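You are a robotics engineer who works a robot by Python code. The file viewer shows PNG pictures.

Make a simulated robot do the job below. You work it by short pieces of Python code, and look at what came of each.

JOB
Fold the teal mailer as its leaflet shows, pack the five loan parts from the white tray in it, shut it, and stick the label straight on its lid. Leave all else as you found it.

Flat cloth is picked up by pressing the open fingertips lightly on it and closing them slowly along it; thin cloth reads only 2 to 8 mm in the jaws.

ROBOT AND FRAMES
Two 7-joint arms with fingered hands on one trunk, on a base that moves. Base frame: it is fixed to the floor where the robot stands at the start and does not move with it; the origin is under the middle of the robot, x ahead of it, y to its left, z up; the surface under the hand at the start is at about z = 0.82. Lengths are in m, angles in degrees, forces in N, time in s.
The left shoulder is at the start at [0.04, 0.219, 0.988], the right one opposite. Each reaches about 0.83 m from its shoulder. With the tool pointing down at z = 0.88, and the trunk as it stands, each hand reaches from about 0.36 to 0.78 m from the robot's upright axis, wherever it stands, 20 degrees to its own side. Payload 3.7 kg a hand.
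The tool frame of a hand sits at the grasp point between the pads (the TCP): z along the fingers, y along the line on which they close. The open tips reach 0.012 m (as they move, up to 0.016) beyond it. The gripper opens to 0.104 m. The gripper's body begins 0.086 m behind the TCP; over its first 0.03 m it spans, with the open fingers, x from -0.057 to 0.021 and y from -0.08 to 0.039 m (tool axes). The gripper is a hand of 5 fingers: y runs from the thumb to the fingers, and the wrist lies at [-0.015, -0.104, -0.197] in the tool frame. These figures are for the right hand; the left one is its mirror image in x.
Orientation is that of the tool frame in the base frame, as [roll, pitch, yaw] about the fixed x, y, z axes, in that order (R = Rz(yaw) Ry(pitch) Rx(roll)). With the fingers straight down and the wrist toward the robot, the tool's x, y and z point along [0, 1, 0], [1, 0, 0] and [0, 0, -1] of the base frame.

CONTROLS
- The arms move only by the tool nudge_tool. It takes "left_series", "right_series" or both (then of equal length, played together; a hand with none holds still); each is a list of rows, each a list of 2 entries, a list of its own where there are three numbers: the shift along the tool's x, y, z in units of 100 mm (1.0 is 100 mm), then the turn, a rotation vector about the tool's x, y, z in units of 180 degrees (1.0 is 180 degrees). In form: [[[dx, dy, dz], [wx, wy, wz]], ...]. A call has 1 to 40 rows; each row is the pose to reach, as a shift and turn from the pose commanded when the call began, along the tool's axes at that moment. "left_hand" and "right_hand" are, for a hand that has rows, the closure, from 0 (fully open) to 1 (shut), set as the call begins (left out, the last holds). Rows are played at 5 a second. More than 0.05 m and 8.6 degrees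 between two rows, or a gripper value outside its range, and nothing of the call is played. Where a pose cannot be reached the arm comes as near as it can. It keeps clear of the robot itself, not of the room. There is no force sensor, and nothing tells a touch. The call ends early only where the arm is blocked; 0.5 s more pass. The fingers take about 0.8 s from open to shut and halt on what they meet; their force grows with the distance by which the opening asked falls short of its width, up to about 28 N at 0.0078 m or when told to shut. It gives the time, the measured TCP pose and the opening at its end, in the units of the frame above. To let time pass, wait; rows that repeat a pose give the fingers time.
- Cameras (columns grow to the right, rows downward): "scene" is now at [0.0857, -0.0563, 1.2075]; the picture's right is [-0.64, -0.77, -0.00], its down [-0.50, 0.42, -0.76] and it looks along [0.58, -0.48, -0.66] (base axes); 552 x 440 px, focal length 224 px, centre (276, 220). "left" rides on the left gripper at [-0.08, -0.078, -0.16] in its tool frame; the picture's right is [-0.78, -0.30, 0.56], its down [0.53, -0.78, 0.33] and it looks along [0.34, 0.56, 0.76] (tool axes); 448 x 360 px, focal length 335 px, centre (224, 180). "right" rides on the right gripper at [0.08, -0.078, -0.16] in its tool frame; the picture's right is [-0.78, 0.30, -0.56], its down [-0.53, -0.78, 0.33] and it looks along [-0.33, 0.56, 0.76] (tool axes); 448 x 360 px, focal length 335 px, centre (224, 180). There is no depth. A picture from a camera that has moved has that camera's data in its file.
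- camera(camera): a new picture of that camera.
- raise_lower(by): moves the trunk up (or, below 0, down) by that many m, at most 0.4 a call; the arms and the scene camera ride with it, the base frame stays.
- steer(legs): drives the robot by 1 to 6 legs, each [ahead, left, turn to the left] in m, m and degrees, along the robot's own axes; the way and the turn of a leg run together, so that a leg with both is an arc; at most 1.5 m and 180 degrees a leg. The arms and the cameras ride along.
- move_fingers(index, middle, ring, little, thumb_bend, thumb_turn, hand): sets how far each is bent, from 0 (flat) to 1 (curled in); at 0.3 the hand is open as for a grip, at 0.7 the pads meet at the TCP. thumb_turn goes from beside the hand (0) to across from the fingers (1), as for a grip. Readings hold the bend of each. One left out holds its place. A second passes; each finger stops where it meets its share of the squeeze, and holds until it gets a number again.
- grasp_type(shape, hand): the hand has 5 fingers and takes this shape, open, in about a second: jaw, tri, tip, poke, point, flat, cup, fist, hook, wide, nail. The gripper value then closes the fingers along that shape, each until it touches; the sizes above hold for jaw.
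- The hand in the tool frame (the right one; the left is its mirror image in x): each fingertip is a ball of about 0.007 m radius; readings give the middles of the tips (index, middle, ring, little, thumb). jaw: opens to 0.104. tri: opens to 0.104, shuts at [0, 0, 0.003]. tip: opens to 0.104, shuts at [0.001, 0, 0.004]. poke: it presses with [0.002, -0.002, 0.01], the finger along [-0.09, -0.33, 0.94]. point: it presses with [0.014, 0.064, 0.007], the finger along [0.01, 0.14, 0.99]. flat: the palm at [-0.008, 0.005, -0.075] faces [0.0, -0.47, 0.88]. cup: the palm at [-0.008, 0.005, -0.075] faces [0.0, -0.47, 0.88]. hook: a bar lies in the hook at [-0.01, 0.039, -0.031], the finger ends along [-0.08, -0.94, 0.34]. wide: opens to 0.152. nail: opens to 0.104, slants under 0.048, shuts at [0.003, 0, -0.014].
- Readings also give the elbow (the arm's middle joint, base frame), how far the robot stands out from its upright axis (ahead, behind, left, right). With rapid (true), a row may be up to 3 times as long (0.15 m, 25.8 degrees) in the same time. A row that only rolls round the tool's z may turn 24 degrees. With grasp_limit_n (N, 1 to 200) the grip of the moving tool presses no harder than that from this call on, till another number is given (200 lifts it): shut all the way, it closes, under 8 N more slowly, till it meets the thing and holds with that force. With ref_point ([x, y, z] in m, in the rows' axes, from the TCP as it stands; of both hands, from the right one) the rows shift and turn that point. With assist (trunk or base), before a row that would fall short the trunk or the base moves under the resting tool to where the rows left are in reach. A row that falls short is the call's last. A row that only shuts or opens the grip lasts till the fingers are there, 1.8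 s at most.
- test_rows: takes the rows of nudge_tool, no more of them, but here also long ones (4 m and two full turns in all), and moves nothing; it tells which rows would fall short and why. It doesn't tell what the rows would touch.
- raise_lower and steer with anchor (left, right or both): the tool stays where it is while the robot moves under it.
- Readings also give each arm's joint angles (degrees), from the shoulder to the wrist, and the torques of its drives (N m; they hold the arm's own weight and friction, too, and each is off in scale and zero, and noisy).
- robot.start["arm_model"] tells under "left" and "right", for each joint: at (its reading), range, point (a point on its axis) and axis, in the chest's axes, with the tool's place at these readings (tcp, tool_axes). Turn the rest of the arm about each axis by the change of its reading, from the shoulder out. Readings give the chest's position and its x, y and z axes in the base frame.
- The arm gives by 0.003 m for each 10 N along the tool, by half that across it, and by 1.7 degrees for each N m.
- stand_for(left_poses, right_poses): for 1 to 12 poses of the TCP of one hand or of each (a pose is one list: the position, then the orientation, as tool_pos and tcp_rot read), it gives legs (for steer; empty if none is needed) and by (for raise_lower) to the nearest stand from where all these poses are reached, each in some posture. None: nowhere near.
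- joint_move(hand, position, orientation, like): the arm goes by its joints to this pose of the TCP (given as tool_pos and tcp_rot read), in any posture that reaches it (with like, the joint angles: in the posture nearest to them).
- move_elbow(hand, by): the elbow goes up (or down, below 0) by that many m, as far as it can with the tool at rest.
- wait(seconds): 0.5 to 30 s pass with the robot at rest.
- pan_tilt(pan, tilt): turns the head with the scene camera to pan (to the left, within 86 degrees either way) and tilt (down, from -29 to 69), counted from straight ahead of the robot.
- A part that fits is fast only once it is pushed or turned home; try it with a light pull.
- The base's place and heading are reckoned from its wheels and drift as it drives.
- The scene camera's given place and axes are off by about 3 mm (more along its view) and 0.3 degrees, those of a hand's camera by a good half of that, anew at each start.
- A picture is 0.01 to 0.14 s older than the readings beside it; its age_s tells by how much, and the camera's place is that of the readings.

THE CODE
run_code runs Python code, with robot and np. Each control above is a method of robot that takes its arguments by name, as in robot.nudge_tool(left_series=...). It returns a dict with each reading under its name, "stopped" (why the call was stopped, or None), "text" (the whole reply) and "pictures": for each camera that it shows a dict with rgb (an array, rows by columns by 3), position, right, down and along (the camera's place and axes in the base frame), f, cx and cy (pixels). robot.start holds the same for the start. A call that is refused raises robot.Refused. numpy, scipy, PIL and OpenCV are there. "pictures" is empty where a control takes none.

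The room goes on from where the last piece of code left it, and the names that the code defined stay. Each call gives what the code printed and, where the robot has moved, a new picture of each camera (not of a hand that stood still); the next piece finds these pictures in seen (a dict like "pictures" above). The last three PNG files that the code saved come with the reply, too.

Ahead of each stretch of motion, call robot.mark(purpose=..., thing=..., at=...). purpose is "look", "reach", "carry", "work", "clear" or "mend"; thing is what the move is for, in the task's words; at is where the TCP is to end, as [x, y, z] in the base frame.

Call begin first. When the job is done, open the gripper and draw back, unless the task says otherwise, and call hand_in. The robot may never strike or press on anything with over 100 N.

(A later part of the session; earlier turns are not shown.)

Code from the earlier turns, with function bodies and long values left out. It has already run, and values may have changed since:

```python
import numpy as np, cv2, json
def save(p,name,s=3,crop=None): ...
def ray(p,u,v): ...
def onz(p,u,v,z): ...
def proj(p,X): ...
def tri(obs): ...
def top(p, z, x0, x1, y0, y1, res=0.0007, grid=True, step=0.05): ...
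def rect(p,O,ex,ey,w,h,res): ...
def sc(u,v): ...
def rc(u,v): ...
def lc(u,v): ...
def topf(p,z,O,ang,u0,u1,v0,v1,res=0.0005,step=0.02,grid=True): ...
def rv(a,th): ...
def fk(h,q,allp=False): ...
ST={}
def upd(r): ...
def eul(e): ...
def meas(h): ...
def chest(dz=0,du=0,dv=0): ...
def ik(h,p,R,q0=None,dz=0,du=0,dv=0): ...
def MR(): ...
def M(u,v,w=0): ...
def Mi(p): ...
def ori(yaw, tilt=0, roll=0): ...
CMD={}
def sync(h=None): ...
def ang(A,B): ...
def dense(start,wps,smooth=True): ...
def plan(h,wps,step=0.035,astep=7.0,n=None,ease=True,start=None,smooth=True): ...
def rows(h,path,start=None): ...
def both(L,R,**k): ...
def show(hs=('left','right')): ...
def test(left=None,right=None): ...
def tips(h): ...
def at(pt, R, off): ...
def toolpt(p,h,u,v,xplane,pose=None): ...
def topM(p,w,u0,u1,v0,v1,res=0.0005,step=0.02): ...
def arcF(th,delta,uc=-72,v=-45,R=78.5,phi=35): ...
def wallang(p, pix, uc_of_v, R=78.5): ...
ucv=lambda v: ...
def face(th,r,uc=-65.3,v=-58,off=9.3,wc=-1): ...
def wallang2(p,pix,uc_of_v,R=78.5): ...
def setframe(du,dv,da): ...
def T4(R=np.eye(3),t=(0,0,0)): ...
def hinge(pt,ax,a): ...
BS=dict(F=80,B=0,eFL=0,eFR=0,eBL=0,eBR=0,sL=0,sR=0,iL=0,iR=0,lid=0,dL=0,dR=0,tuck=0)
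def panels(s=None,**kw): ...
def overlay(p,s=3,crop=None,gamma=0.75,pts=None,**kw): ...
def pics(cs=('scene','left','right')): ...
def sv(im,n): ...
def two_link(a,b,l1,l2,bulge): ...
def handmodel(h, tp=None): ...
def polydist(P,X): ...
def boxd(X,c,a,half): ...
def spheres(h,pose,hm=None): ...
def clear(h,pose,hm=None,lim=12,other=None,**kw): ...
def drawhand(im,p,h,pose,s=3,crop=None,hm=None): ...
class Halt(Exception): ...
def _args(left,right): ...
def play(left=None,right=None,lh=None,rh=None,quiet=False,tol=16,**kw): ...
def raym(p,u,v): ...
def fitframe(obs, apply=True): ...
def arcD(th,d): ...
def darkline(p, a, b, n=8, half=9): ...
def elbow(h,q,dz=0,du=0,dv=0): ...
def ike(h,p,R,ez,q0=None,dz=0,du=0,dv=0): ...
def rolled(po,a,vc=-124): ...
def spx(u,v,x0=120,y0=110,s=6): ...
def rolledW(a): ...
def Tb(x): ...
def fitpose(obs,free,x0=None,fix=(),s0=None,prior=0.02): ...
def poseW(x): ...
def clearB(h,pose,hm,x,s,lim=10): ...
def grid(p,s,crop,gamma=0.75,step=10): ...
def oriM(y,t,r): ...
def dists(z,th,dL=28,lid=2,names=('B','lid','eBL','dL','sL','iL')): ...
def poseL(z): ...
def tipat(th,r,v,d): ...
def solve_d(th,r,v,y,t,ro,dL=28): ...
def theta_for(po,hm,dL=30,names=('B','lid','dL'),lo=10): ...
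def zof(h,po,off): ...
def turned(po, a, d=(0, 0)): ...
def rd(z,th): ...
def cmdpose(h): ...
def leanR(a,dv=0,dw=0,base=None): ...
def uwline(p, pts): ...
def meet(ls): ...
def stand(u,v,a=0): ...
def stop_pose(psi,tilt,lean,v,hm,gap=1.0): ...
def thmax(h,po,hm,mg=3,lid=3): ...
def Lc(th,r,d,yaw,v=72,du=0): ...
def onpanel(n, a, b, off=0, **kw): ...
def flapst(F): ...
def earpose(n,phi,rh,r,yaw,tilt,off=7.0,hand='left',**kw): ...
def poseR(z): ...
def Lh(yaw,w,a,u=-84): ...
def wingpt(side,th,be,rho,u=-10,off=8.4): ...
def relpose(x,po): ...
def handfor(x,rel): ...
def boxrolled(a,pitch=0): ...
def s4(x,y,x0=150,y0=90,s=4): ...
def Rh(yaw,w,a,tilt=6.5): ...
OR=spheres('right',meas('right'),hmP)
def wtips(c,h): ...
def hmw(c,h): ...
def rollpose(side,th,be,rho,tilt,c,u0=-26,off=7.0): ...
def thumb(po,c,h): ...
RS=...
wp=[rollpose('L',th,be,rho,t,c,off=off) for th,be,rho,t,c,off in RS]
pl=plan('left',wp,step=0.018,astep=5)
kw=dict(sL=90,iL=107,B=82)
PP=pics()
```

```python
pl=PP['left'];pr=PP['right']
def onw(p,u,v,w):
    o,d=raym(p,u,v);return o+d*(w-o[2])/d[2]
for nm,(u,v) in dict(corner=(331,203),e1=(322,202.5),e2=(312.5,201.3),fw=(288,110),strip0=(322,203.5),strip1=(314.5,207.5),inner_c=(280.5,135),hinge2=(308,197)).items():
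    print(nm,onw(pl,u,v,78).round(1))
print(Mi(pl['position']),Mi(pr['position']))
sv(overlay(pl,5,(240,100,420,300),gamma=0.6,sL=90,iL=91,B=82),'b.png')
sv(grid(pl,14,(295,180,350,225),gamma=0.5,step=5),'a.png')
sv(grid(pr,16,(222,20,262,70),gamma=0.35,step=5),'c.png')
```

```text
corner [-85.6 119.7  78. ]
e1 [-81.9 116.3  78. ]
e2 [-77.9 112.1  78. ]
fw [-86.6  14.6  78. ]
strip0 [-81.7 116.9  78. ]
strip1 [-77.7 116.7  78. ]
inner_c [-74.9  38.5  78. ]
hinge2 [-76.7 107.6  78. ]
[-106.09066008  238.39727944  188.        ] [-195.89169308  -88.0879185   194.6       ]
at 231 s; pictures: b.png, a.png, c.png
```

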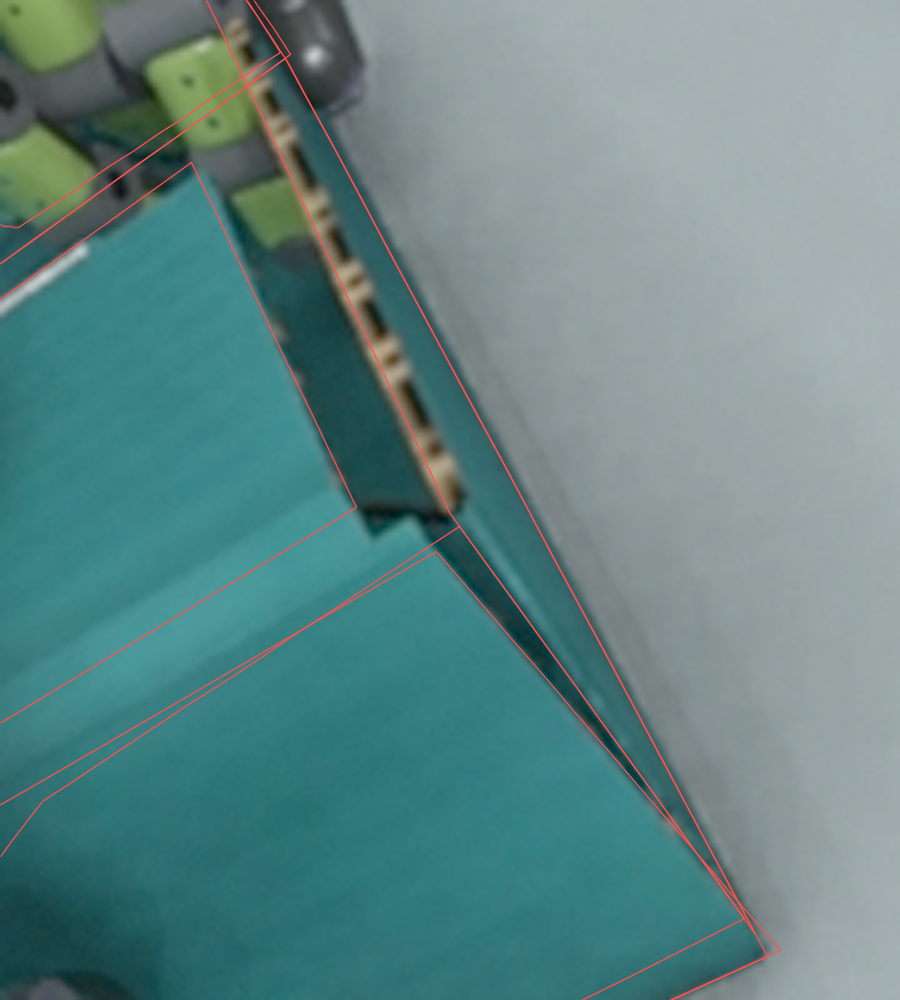

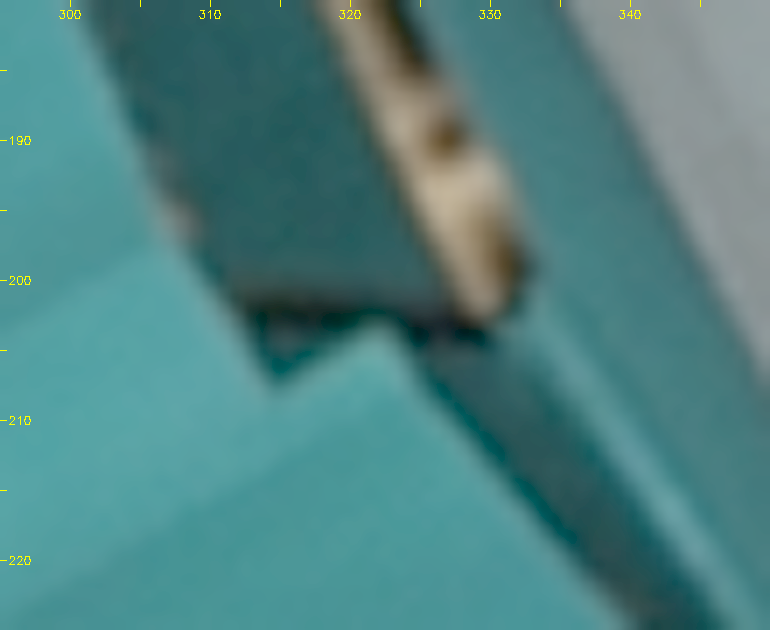

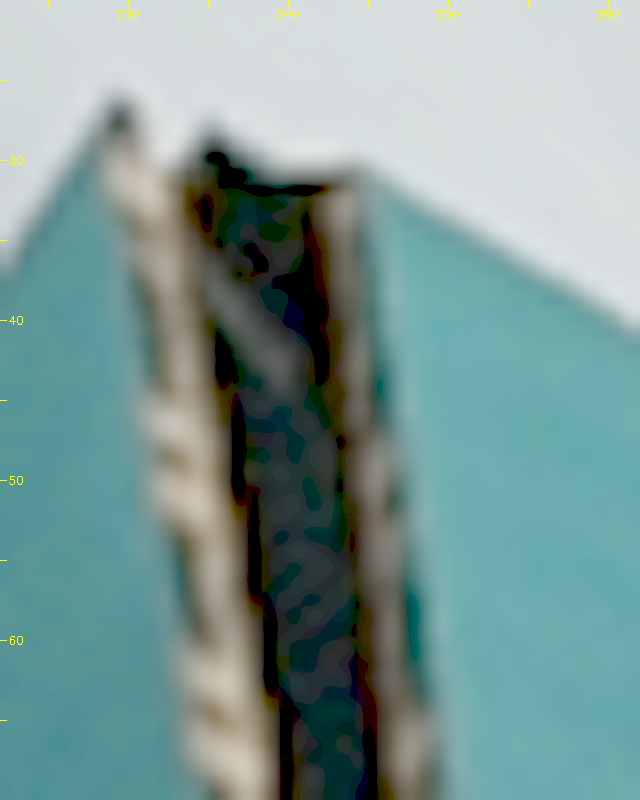

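```python
for h in('left','right'):
    p,R=cmdpose(h);print(h,Mi(p).round(1),Mi(CMD[h][0]).round(1),ang(R,CMD[h][1]))
def pitched(po,a,uc=-81.5):
    # rotate about the v axis through (uc,0,1.4); a>0 tips the top toward +u
    Rr=MR()@rv([0,1,0],a)@MR().T;c=M(uc,0,1.4)
    return (c+Rr@(po[0]-c),Rr@po[1])
gR=pitched(CMD['right'],5.0);print(Mi(gR[0]).round(1))
for th,be,rho,tilt,c in[(87,78,52,30,.6),(87,78,52,28,.58),(87,78,50,26,.58),(88,95,52,22,.62),(88,110,52,16,.64),(88,132,52,10,.7),(88,152,52,5,.8),(90,178,50,0,.9)]:
    po=rollpose('L',th,be,rho,tilt,c,off=7.5)
    print(th,be,rho,tilt,c,Mi(po[0]).round(0),'thumb',thumb(po,c,'left').round(0),'|',clear('left',po,hmw(c,'left'),lim=6,other=spheres('right',gR,None) if False else OR,sL=th,iL=be,B=78,F=89))
```

```text
left [-25.  103.6  62.1] [-26.  102.7  61.3] 0.3743656797407035
right [-90.1 -26.   39.4] [-90.8 -26.1  40. ] 1.2414282432478156
[-87.4 -26.1  40.7]
87 78 52 30 0.6 [-26. 111.  92.] thumb [-26. 143.  70.] | th-sL 6, idx-iL 0, mid-iL -0, ring-iL 4
87 78 52 28 0.58 [-26. 113.  92.] thumb [-26. 146.  71.] | idx-iL 0, mid-iL -0, ring-iL 4
87 78 50 26 0.58 [-26. 115.  93.] thumb [-26. 150.  73.] | idx-iL 0, mid-iL -0, ring-iL 4
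88 95 52 22 0.62 [-26. 105.  81.] thumb [-26. 138.  64.] | th-eFL 4, th-sL 2, idx-iL 0, mid-iL -0, ring-iL 4
88 110 52 16 0.64 [-26. 104.  71.] thumb [-26. 137.  58.] | th-eFL 3, th-sL 2, idx-iL 0, mid-iL -0, ring-iL 3
88 132 52 10 0.7 [-26. 106.  55.] thumb [-26. 136.  47.] | th-eFL 2, th-sL 1, idx-iL -0, mid-iL -0, ring-iL 3
88 152 52 5 0.8 [-26. 110.  44.] thumb [-26. 133.  39.] | th-eFL -1, th-sL -2, idx-iL -0, mid-iL -0, ring-iL 2
90 178 50 0 0.9 [-26. 122.  35.] thumb [-26. 138.  32.] | th-eFL 4, ring-eBL 3, lit-eBL -3, th-sL 5, idx-iL -0, mid-iL -0, ring-iL 1, lit-iL -2
at 231 s; pictures: scene
```

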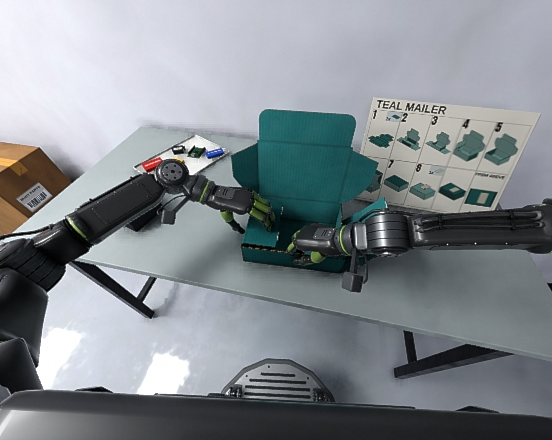

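```python
g1=rollpose('L',87,78,52,28,.58,off=7.5)
w0=(M(-26,109,70),ori(-90,22,0))
robot.mark(purpose='mend',thing='left inner wall of the mailer',at=g1[0].tolist())
L=plan('left',[w0,g1],n=5);Rr_=plan('right',[gR],n=5)
play(L,Rr_)
print(tips('left').round(0));print(tips('right').round(0))
PP=pics()
sv(overlay(PP['scene'],6,(220,100,390,280),sL=87,iL=78,B=75,F=89),'a.png')
sv(overlay(PP['left'],2,None,gamma=0.6,sL=87,iL=78,B=75,F=89),'b.png')
sv(overlay(PP['right'],2,None,gamma=0.6,sL=87,iL=78,B=75,F=89),'c.png')
```

```text
left M [-25.6 113.2  92.1] err [ 0.4  0.5 -0.2] aerr 0.2 gap 0.0627 q [55.4, 45.9, -58.8, 92.2, 125.2, -62.7, -69.2] tq [10.97, 3.94, 7.07, 4.19, 0.77, 0.33, -0.1]
right M [-85.6 -26.8  44.8] err [ 1.8 -0.7  4.1] aerr 0.5 gap 0.0221 q [97.3, 46.2, -119.0, 124.1, 64.6, -25.6, 30.7] tq [9.7, -1.55, 4.64, 0.5, -0.19, 0.38, 0.02]
[[-31.  77. 107.]
 [-15.  80. 107.]
 [  3.  78. 110.]
 [ 17.  83. 122.]
 [-26. 147.  70.]]
[[-74.   9.  42.]
 [-76. -33.  43.]
 [-52. -17.  43.]
 [-36. -23.  54.]
 [-88. -10.  55.]]
at 233 s; pictures: scene, right, left, a.png, b.png, c.png
```

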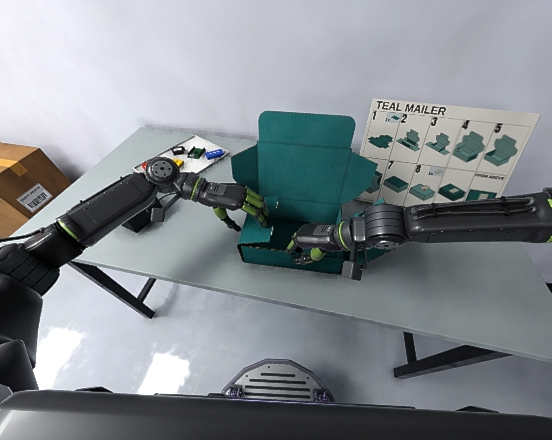

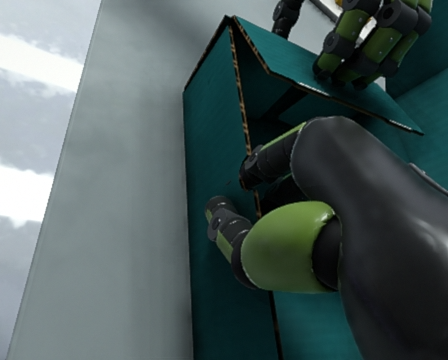

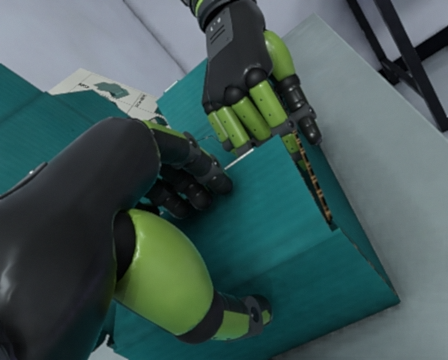

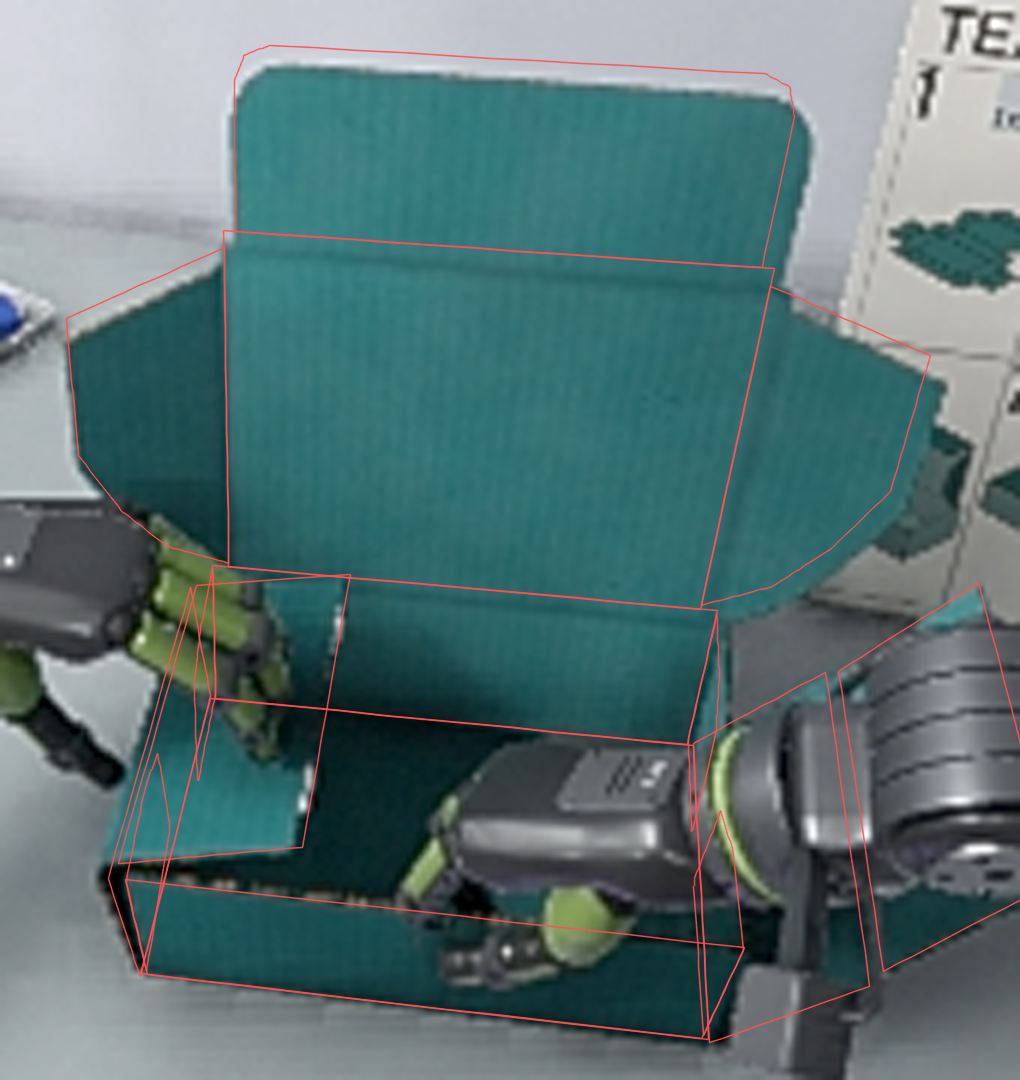

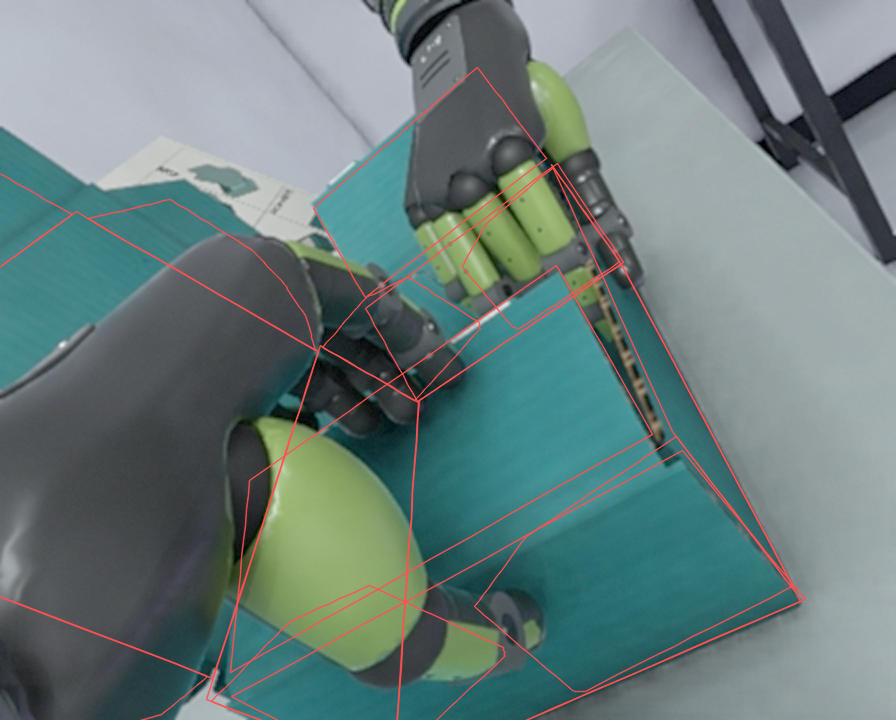

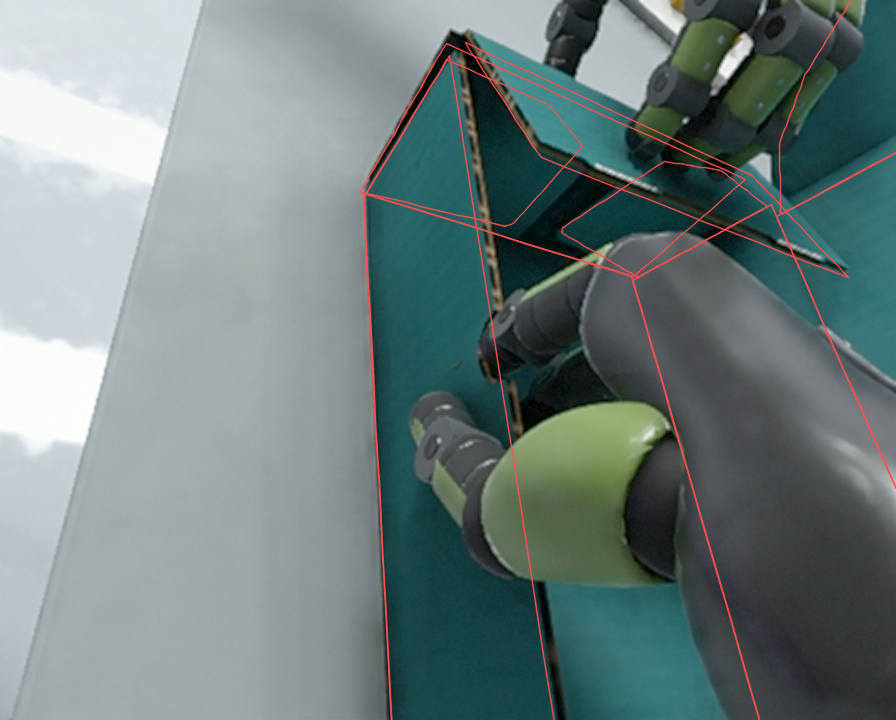

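```python
kw=dict(sL=84,iL=81,B=81,F=91.5)
sv(grid(PP['right'],6,(215,10,385,150),gamma=0.4),'a.png')
pts=[onpanel('eFL',-88,198,0,**kw,eFL=e) for e in(90,100,110,120,130)]+[onpanel('eBL',88,198,0,**kw,eBL=e) for e in(90,100,110,120,130)]
sv(overlay(PP['right'],6,(215,10,385,150),gamma=0.4,pts=pts,**kw,eFL=100,eBL=95),'b.png')
sv(overlay(PP['scene'],10,(225,190,315,270),gamma=0.5,**kw,eFL=100,eBL=95),'c.png')
```

```text
at 233 s; pictures: a.png, b.png, c.png
```

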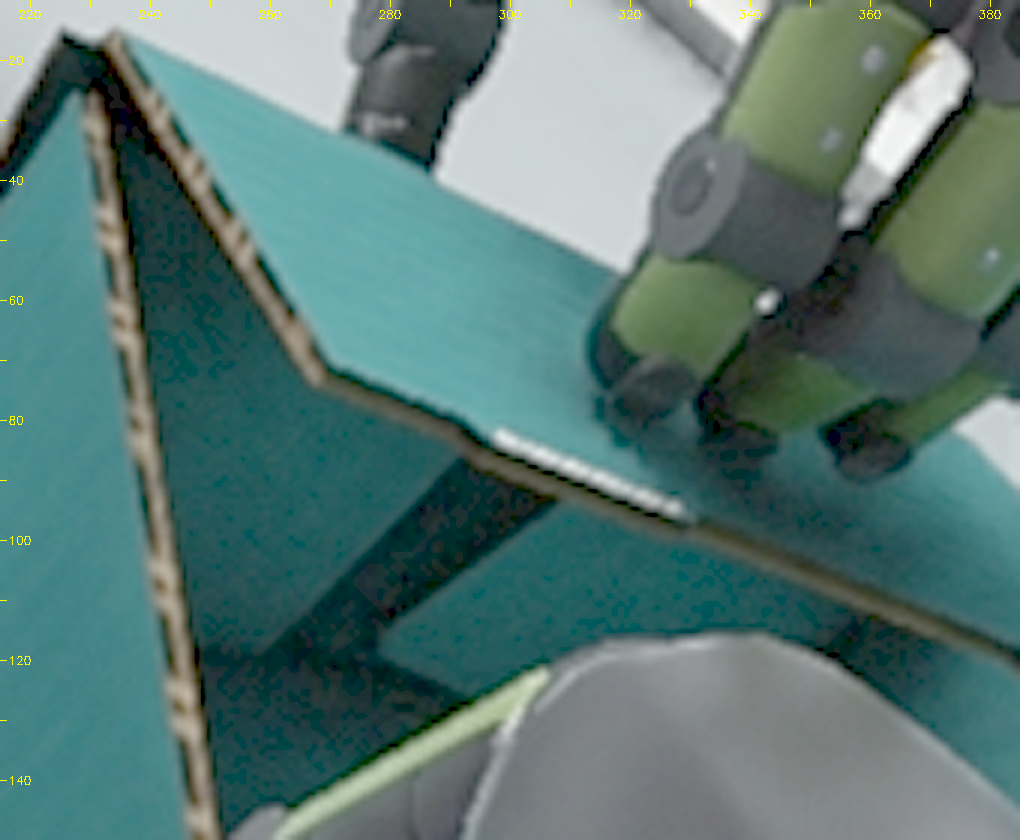

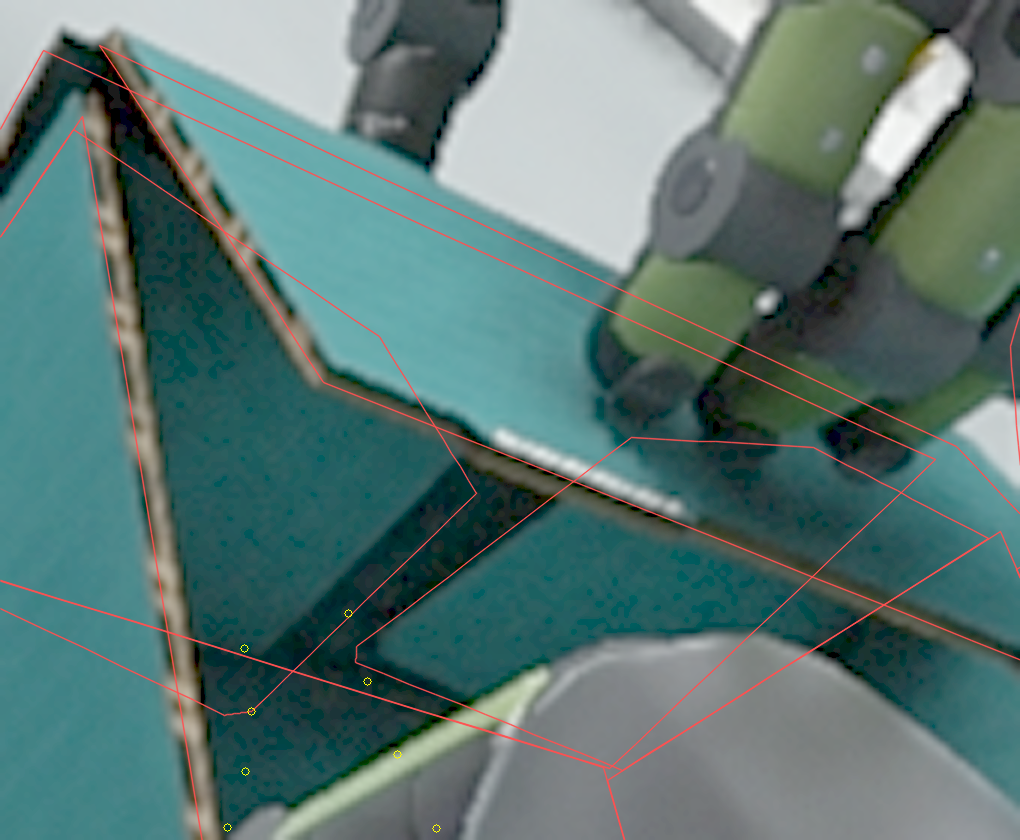

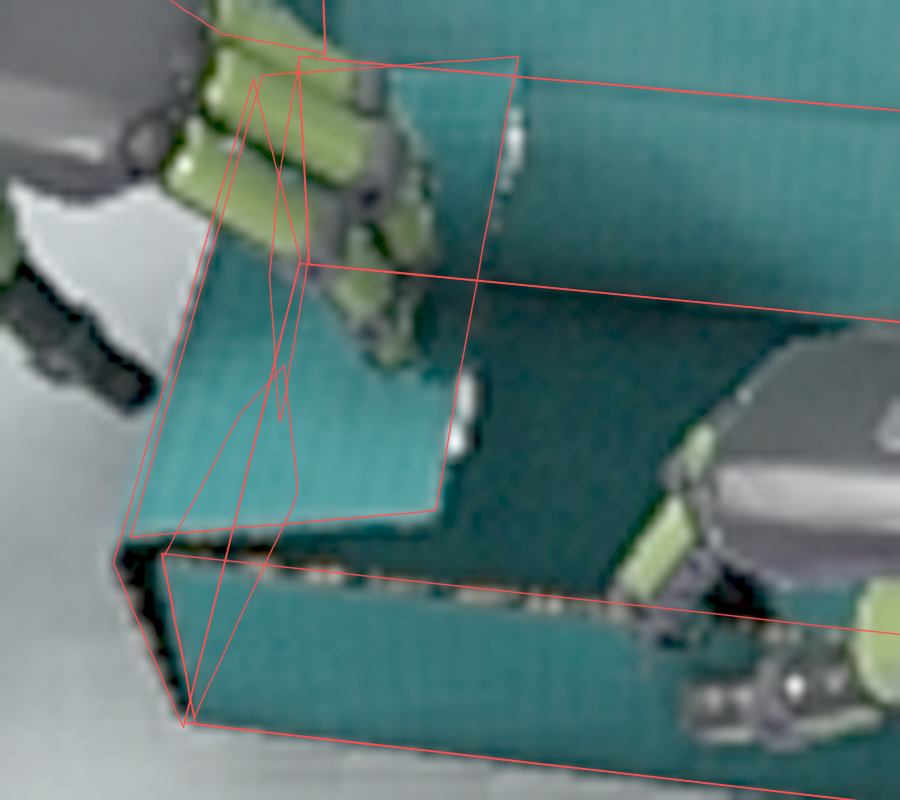

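```python
BS.update(F=90.5,B=81,eFL=93,eBL=95)
def stage(h,side,c,wl,n,off=7.5,u0=-26):
    wps=[rollpose(side,*w,c,u0=u0,off=off) for w in wl]
    for w,po in zip(wl,wps): print(w,Mi(po[0]).round(0),'th',thumb(po,c,h).round(0),clear(h,po,hmw(c,h),lim=3,other=OR if h=='left' else None,**{'s'+side:w[0],'i'+side:w[1]}))
    return plan(h,wps,n=n)
robot.mark(purpose='work',thing='left inner wall of the mailer',at=M(-26,121,35).tolist())
L=stage('left','L',.66,[(86,92,50,25),(87,110,49,18),(88,130,49,10)],6)
play(L,lh=.66,tol=7)
print(tips('left').round(0))
PP=pics()
kw=dict(sL=87,iL=130)
sv(overlay(PP['right'],3,(150,0,448,240),gamma=0.5,**kw),'c.png')
sv(overlay(PP['left'],3,(150,60,448,360),gamma=0.6,**kw),'b.png')
```

```text
(86, 92, 50, 25) [-26. 107.  85.] th [-26. 137.  68.] th-sL -1, idx-iL 0, mid-iL -0
(87, 110, 49, 18) [-26. 107.  72.] th [-26. 138.  58.] th-sL 2, idx-iL 0, mid-iL -0
(88, 130, 49, 10) [-26. 111.  58.] th [-26. 143.  49.] idx-iL -0, mid-iL -0
left M [-24.8 111.7  61.2] err [1.2 1.  2.9] aerr 0.4 gap 0.0452 q [65.5, 43.4, -70.1, 95.6, 109.3, -63.0, -55.0] tq [9.68, 3.36, 5.96, 3.05, 0.12, 0.09, -0.15]
[[-31.  83.  63.]
 [-14.  81.  64.]
 [  4.  87.  66.]
 [ 18.  86.  78.]
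 [-25. 139.  54.]]
at 235 s; pictures: scene, left, c.png, b.png
```

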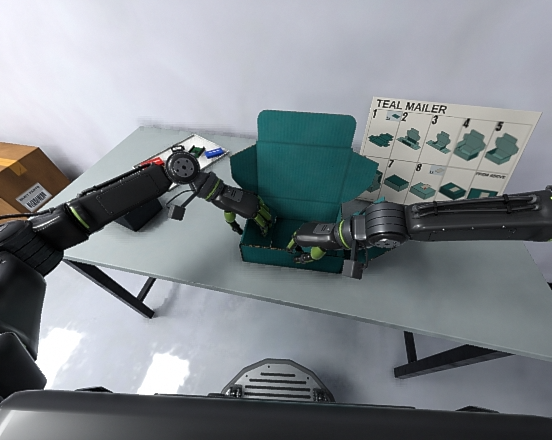

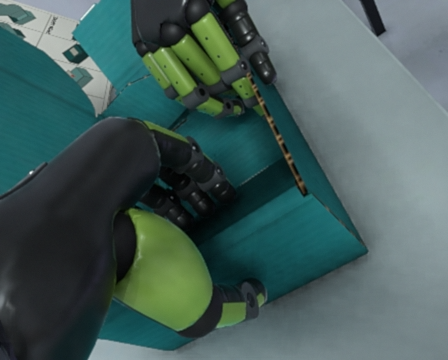

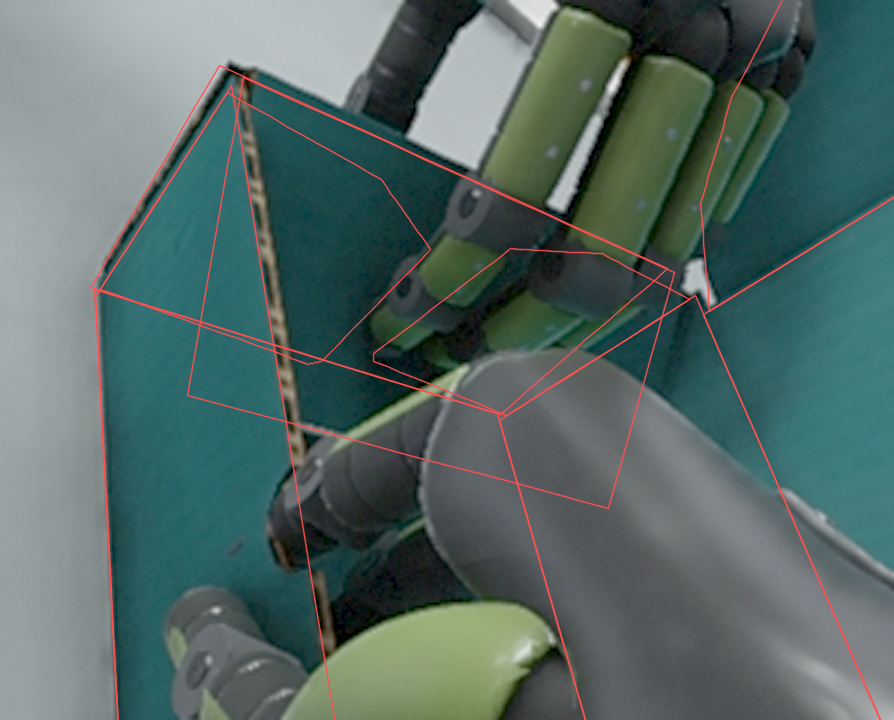

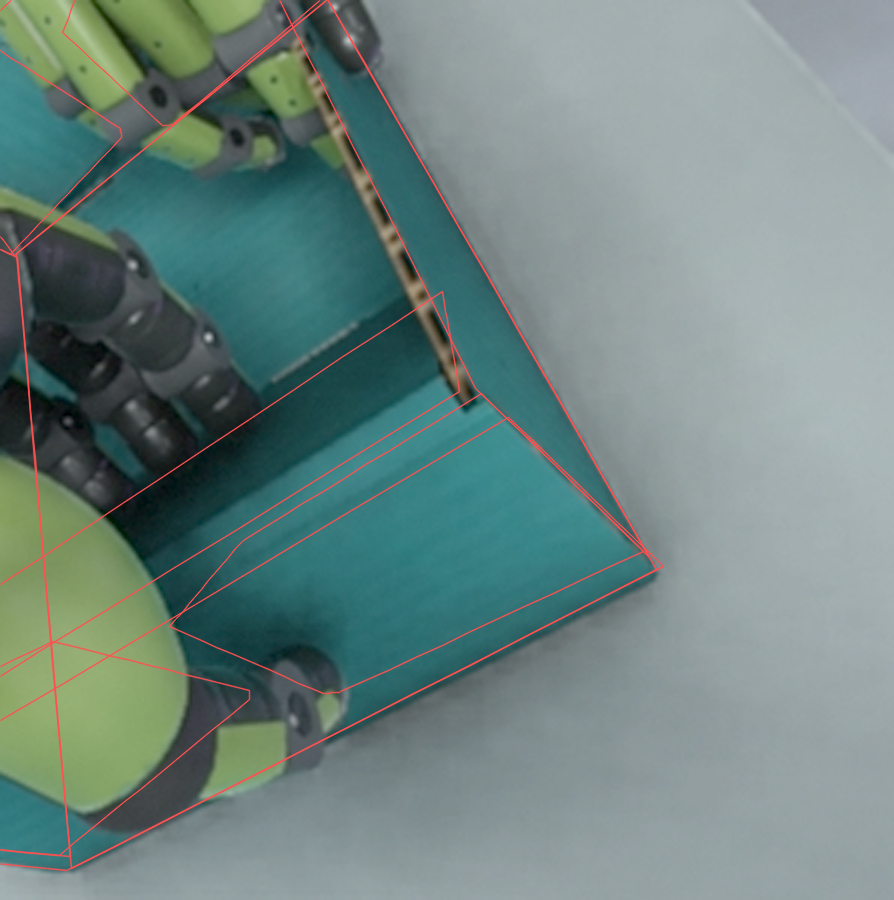

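```python
pl=PP['left'];pr=PP['right']
sv(grid(pl,10,(265,140,345,220),gamma=0.55,step=5),'a.png')
sv(grid(pr,12,(205,10,275,80),gamma=0.45,step=5),'b.png')
sv(overlay(PP['scene'],6,(220,100,390,280),sL=88,iL=124,B=85),'c.png')
show(); print(ST['left_bend'])
```

```text
left M [-24.8 111.7  61.2] err [1.2 1.  2.9] aerr 0.4 gap 0.0452 q [65.5, 43.4, -70.1, 95.6, 109.3, -63.0, -55.0] tq [9.68, 3.36, 5.96, 3.05, 0.12, 0.09, -0.15]
right M [-85.7 -26.8  44.7] err [ 1.7 -0.7  4. ] aerr 0.5 gap 0.0221 q [98.2, 46.2, -119.0, 124.3, 65.7, -25.8, 30.3] tq [9.39, -1.47, 4.36, 0.39, -0.21, 0.32, -0.01]
[0.53, 0.52, 0.56, 0.56, 0.52, 1.0]
at 235 s; pictures: a.png, b.png, c.png
```

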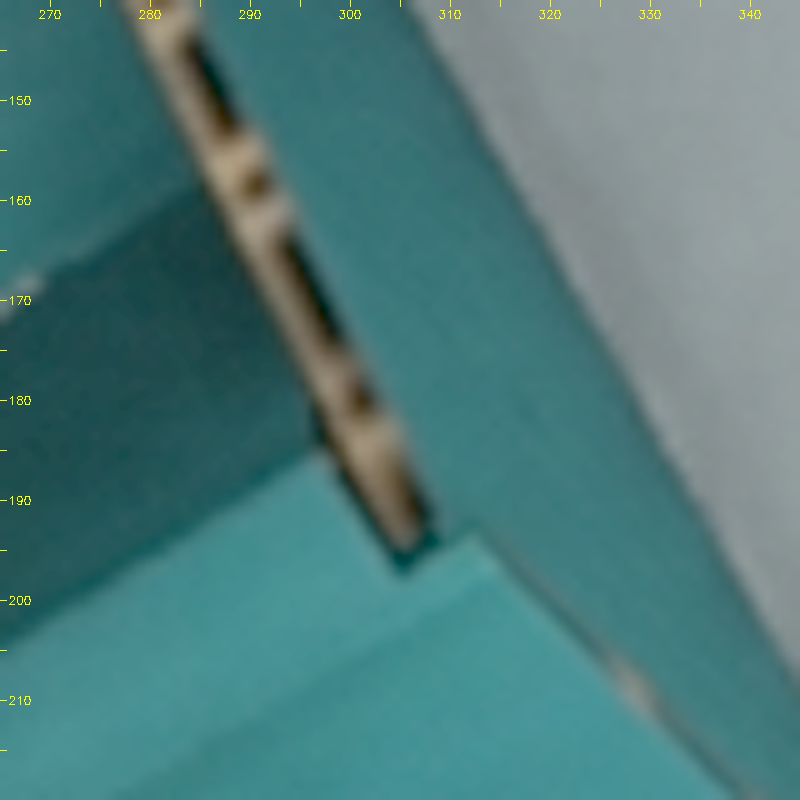

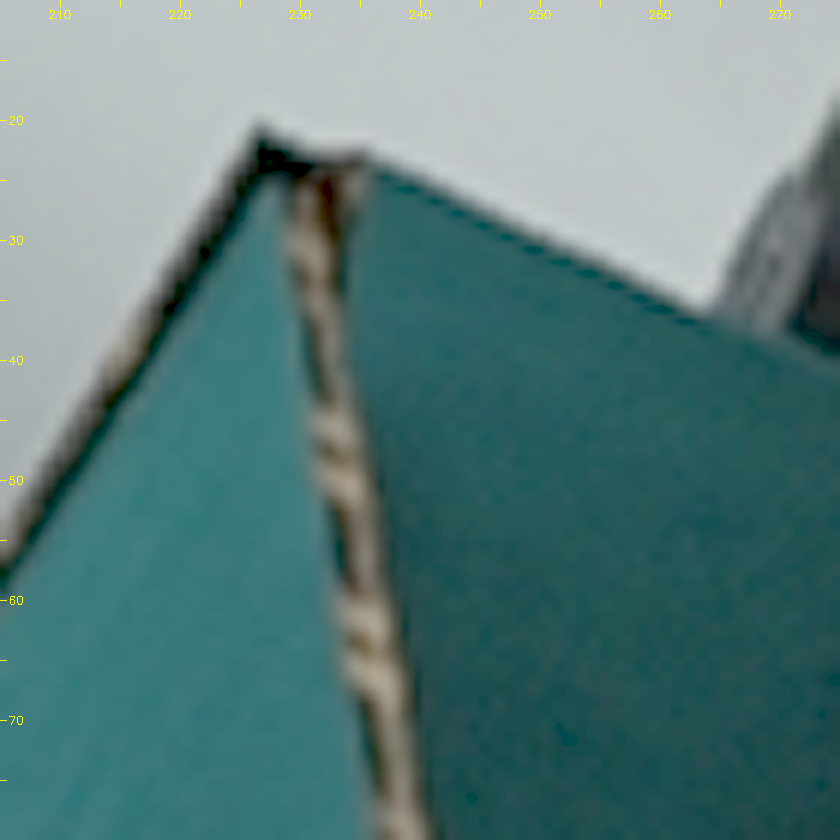

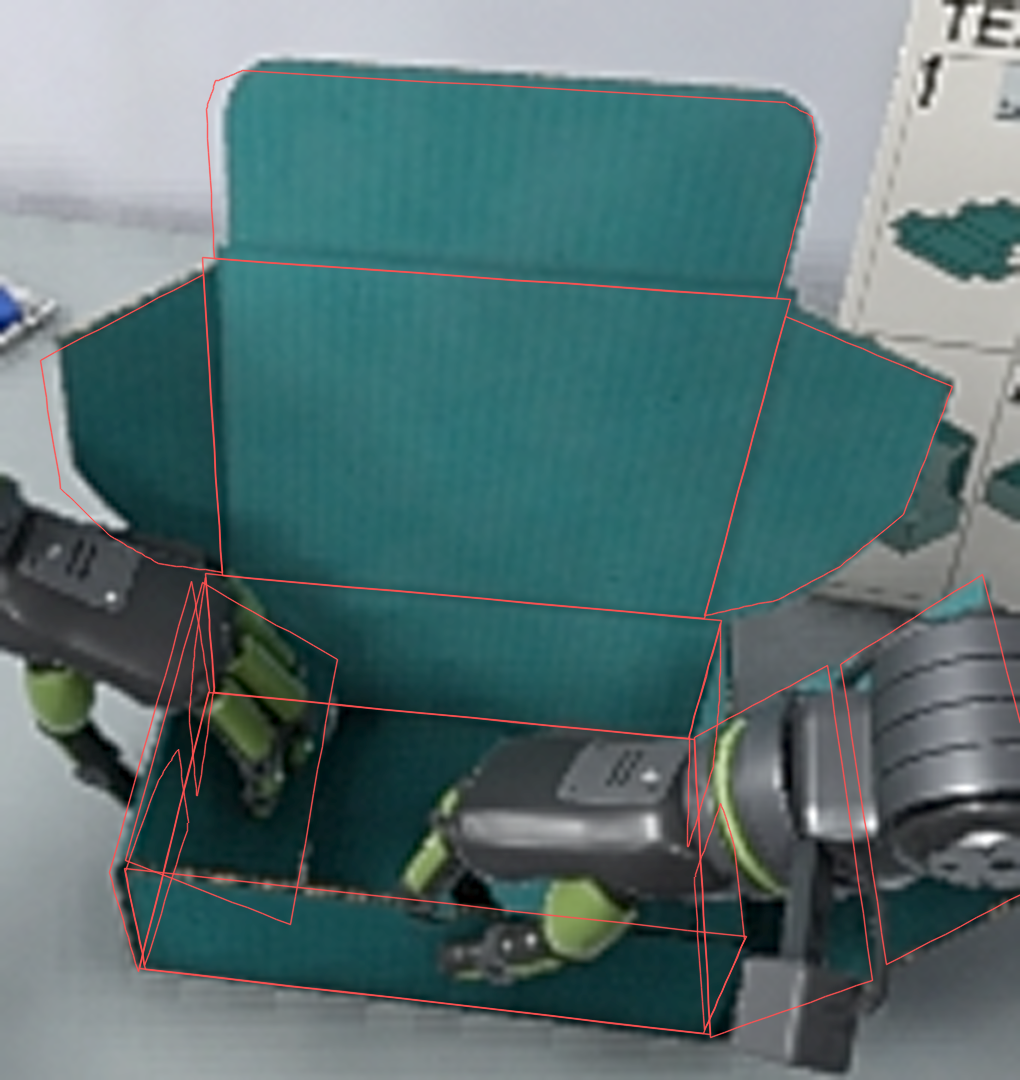

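```python
BS.update(B=83)
L=stage('left','L',.78,[(88,143,45,7),(88,158,45,3)],3)
play(L,lh=.78,tol=8)
print(tips('left').round(0),ST['left_bend'])
PP=pics()
kw=dict(sL=88,iL=158)
sv(overlay(PP['right'],3,(150,0,448,240),gamma=0.5,**kw),'c.png')
sv(overlay(PP['left'],3,(150,60,448,360),gamma=0.6,**kw),'b.png')
sv(overlay(PP['scene'],6,(220,100,390,280),**kw),'a.png')
```

```text
(88, 143, 45, 7) [-26. 110.  54.] th [-26. 134.  48.] th-sL -0, idx-iL -0, mid-iL -0, ring-iL 3
(88, 158, 45, 3) [-26. 119.  47.] th [-26. 143.  43.] idx-iL -0, mid-iL -0, ring-iL 2
left M [-25.2 116.2  49.7] err [ 0.8 -2.6  2.5] aerr 0.8 gap 0.043 q [67.8, 42.1, -73.0, 96.0, 104.0, -64.8, -50.7] tq [9.45, 4.82, 5.3, 1.33, -0.64, -0.39, -0.22]
[[-31.  84.  48.]
 [-14.  83.  48.]
 [  3.  87.  51.]
 [ 17.  88.  64.]
 [-25. 137.  47.]] [0.51, 0.5, 0.53, 0.55, 0.58, 1.0]
at 236 s; pictures: scene, left, c.png, b.png, a.png
```

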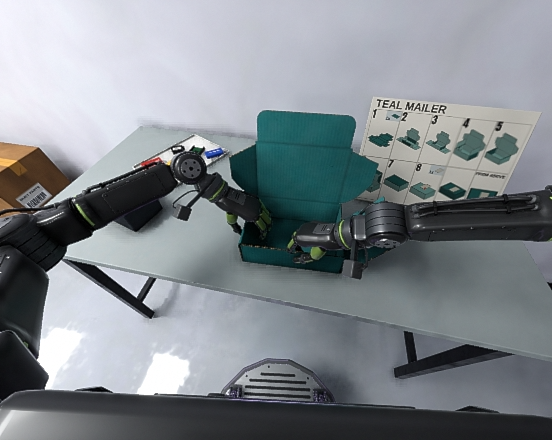

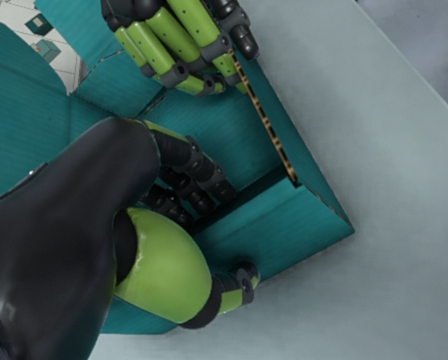

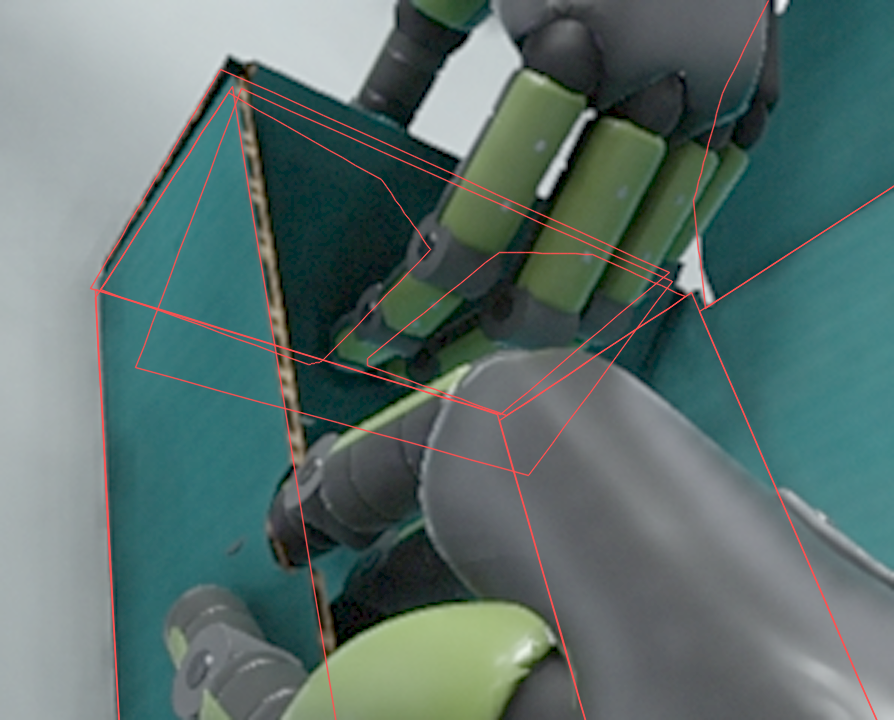

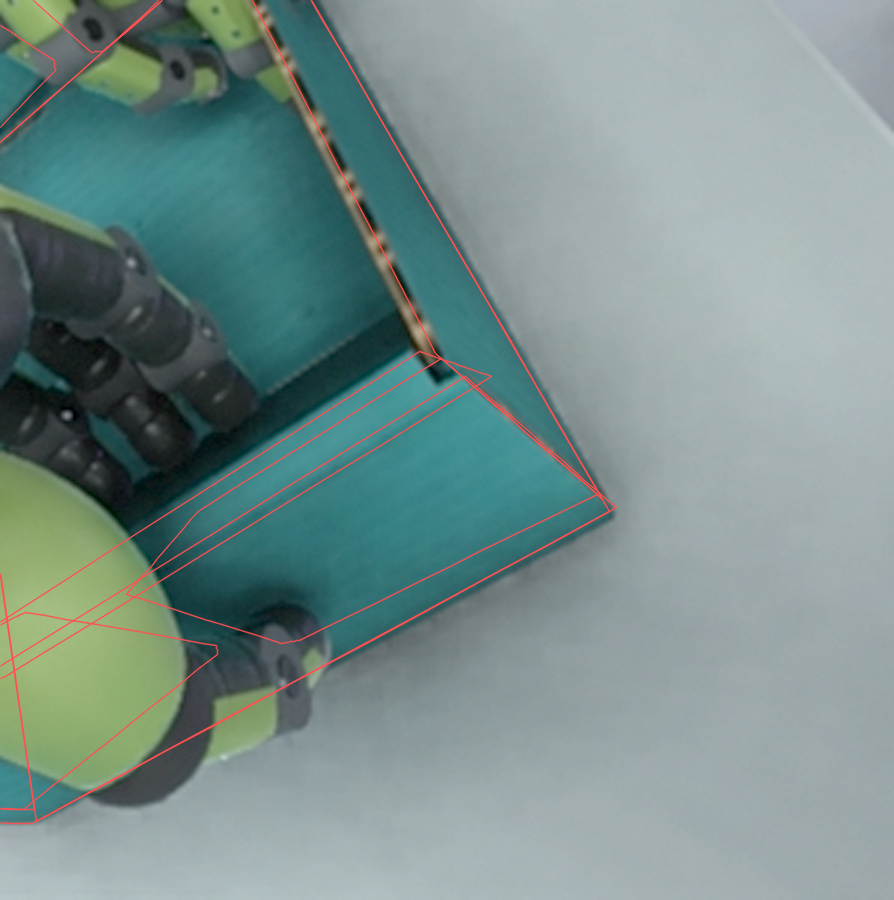

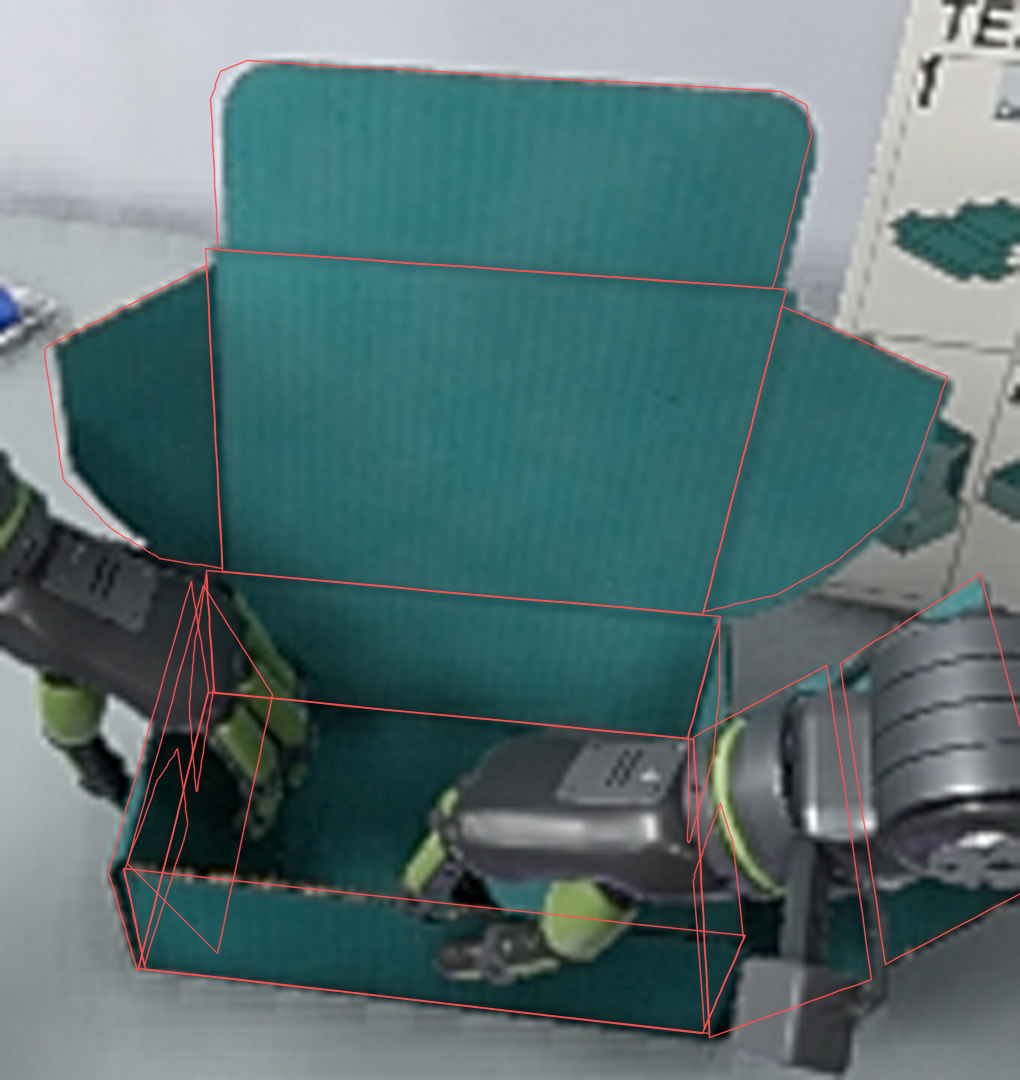

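```python
show()
def Jv(h,q):
    q=np.array(q,float);p0=fk(h,q)[0];return np.array([(fk(h,q+np.eye(7)[i]*0.01)[0]-p0)/np.radians(0.01) for i in range(7)]).T
free=np.array([10.97,3.94,7.07,4.19,0.77,0.33,-0.1])
for q,t in[([57.2,44.3,-62.1,92.5,120.7,-60.9,-66.8],[3.56,2.74,0.16,1.49,-2.27,-0.52,-0.35]),([65.5,43.4,-70.1,95.6,109.3,-63.0,-55.0],[9.68,3.36,5.96,3.05,0.12,0.09,-0.15]),(ST['left_joint angles'],ST['left_joint torques'])]:
    J=Jv('left',q);d=np.array(t)-free;F_=np.linalg.lstsq(J.T,-d,rcond=None)[0];print((MR().T@F_).round(1),(J.T@F_+d).round(1))
pl=PP['left'];pr=PP['right']
sv(grid(pr,10,(340,55,420,135),gamma=0.45,step=5),'a.png')
sv(grid(pl,5,(40,150,360,350),gamma=0.55),'b.png')
```

```text
left M [-25.2 116.2  49.7] err [ 0.8 -2.6  2.5] aerr 0.8 gap 0.043 q [67.8, 42.1, -73.0, 96.0, 104.0, -64.8, -50.7] tq [9.45, 4.82, 5.3, 1.33, -0.64, -0.39, -0.22]
right M [-85.8 -26.9  44.7] err [ 1.6 -0.8  4. ] aerr 0.6 gap 0.0219 q [98.1, 46.1, -119.0, 124.3, 65.6, -25.8, 30.4] tq [9.81, -1.75, 4.02, 0.31, 0.05, 0.12, -0.05]
[-2.9  6.2 20.4] [ 0.2 -0.3  0.1 -0.3 -0.3 -0.6  0.1]
[-2.4  1.9  4.8] [ 0.1 -0.3  0.1 -0.3  0.  -0.5  0.1]
[-4.9 -0.7  7.5] [ 0.2 -0.5 -0.  -0.6  0.1 -0.9  0.1]
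at 236 s; pictures: a.png, b.png
```

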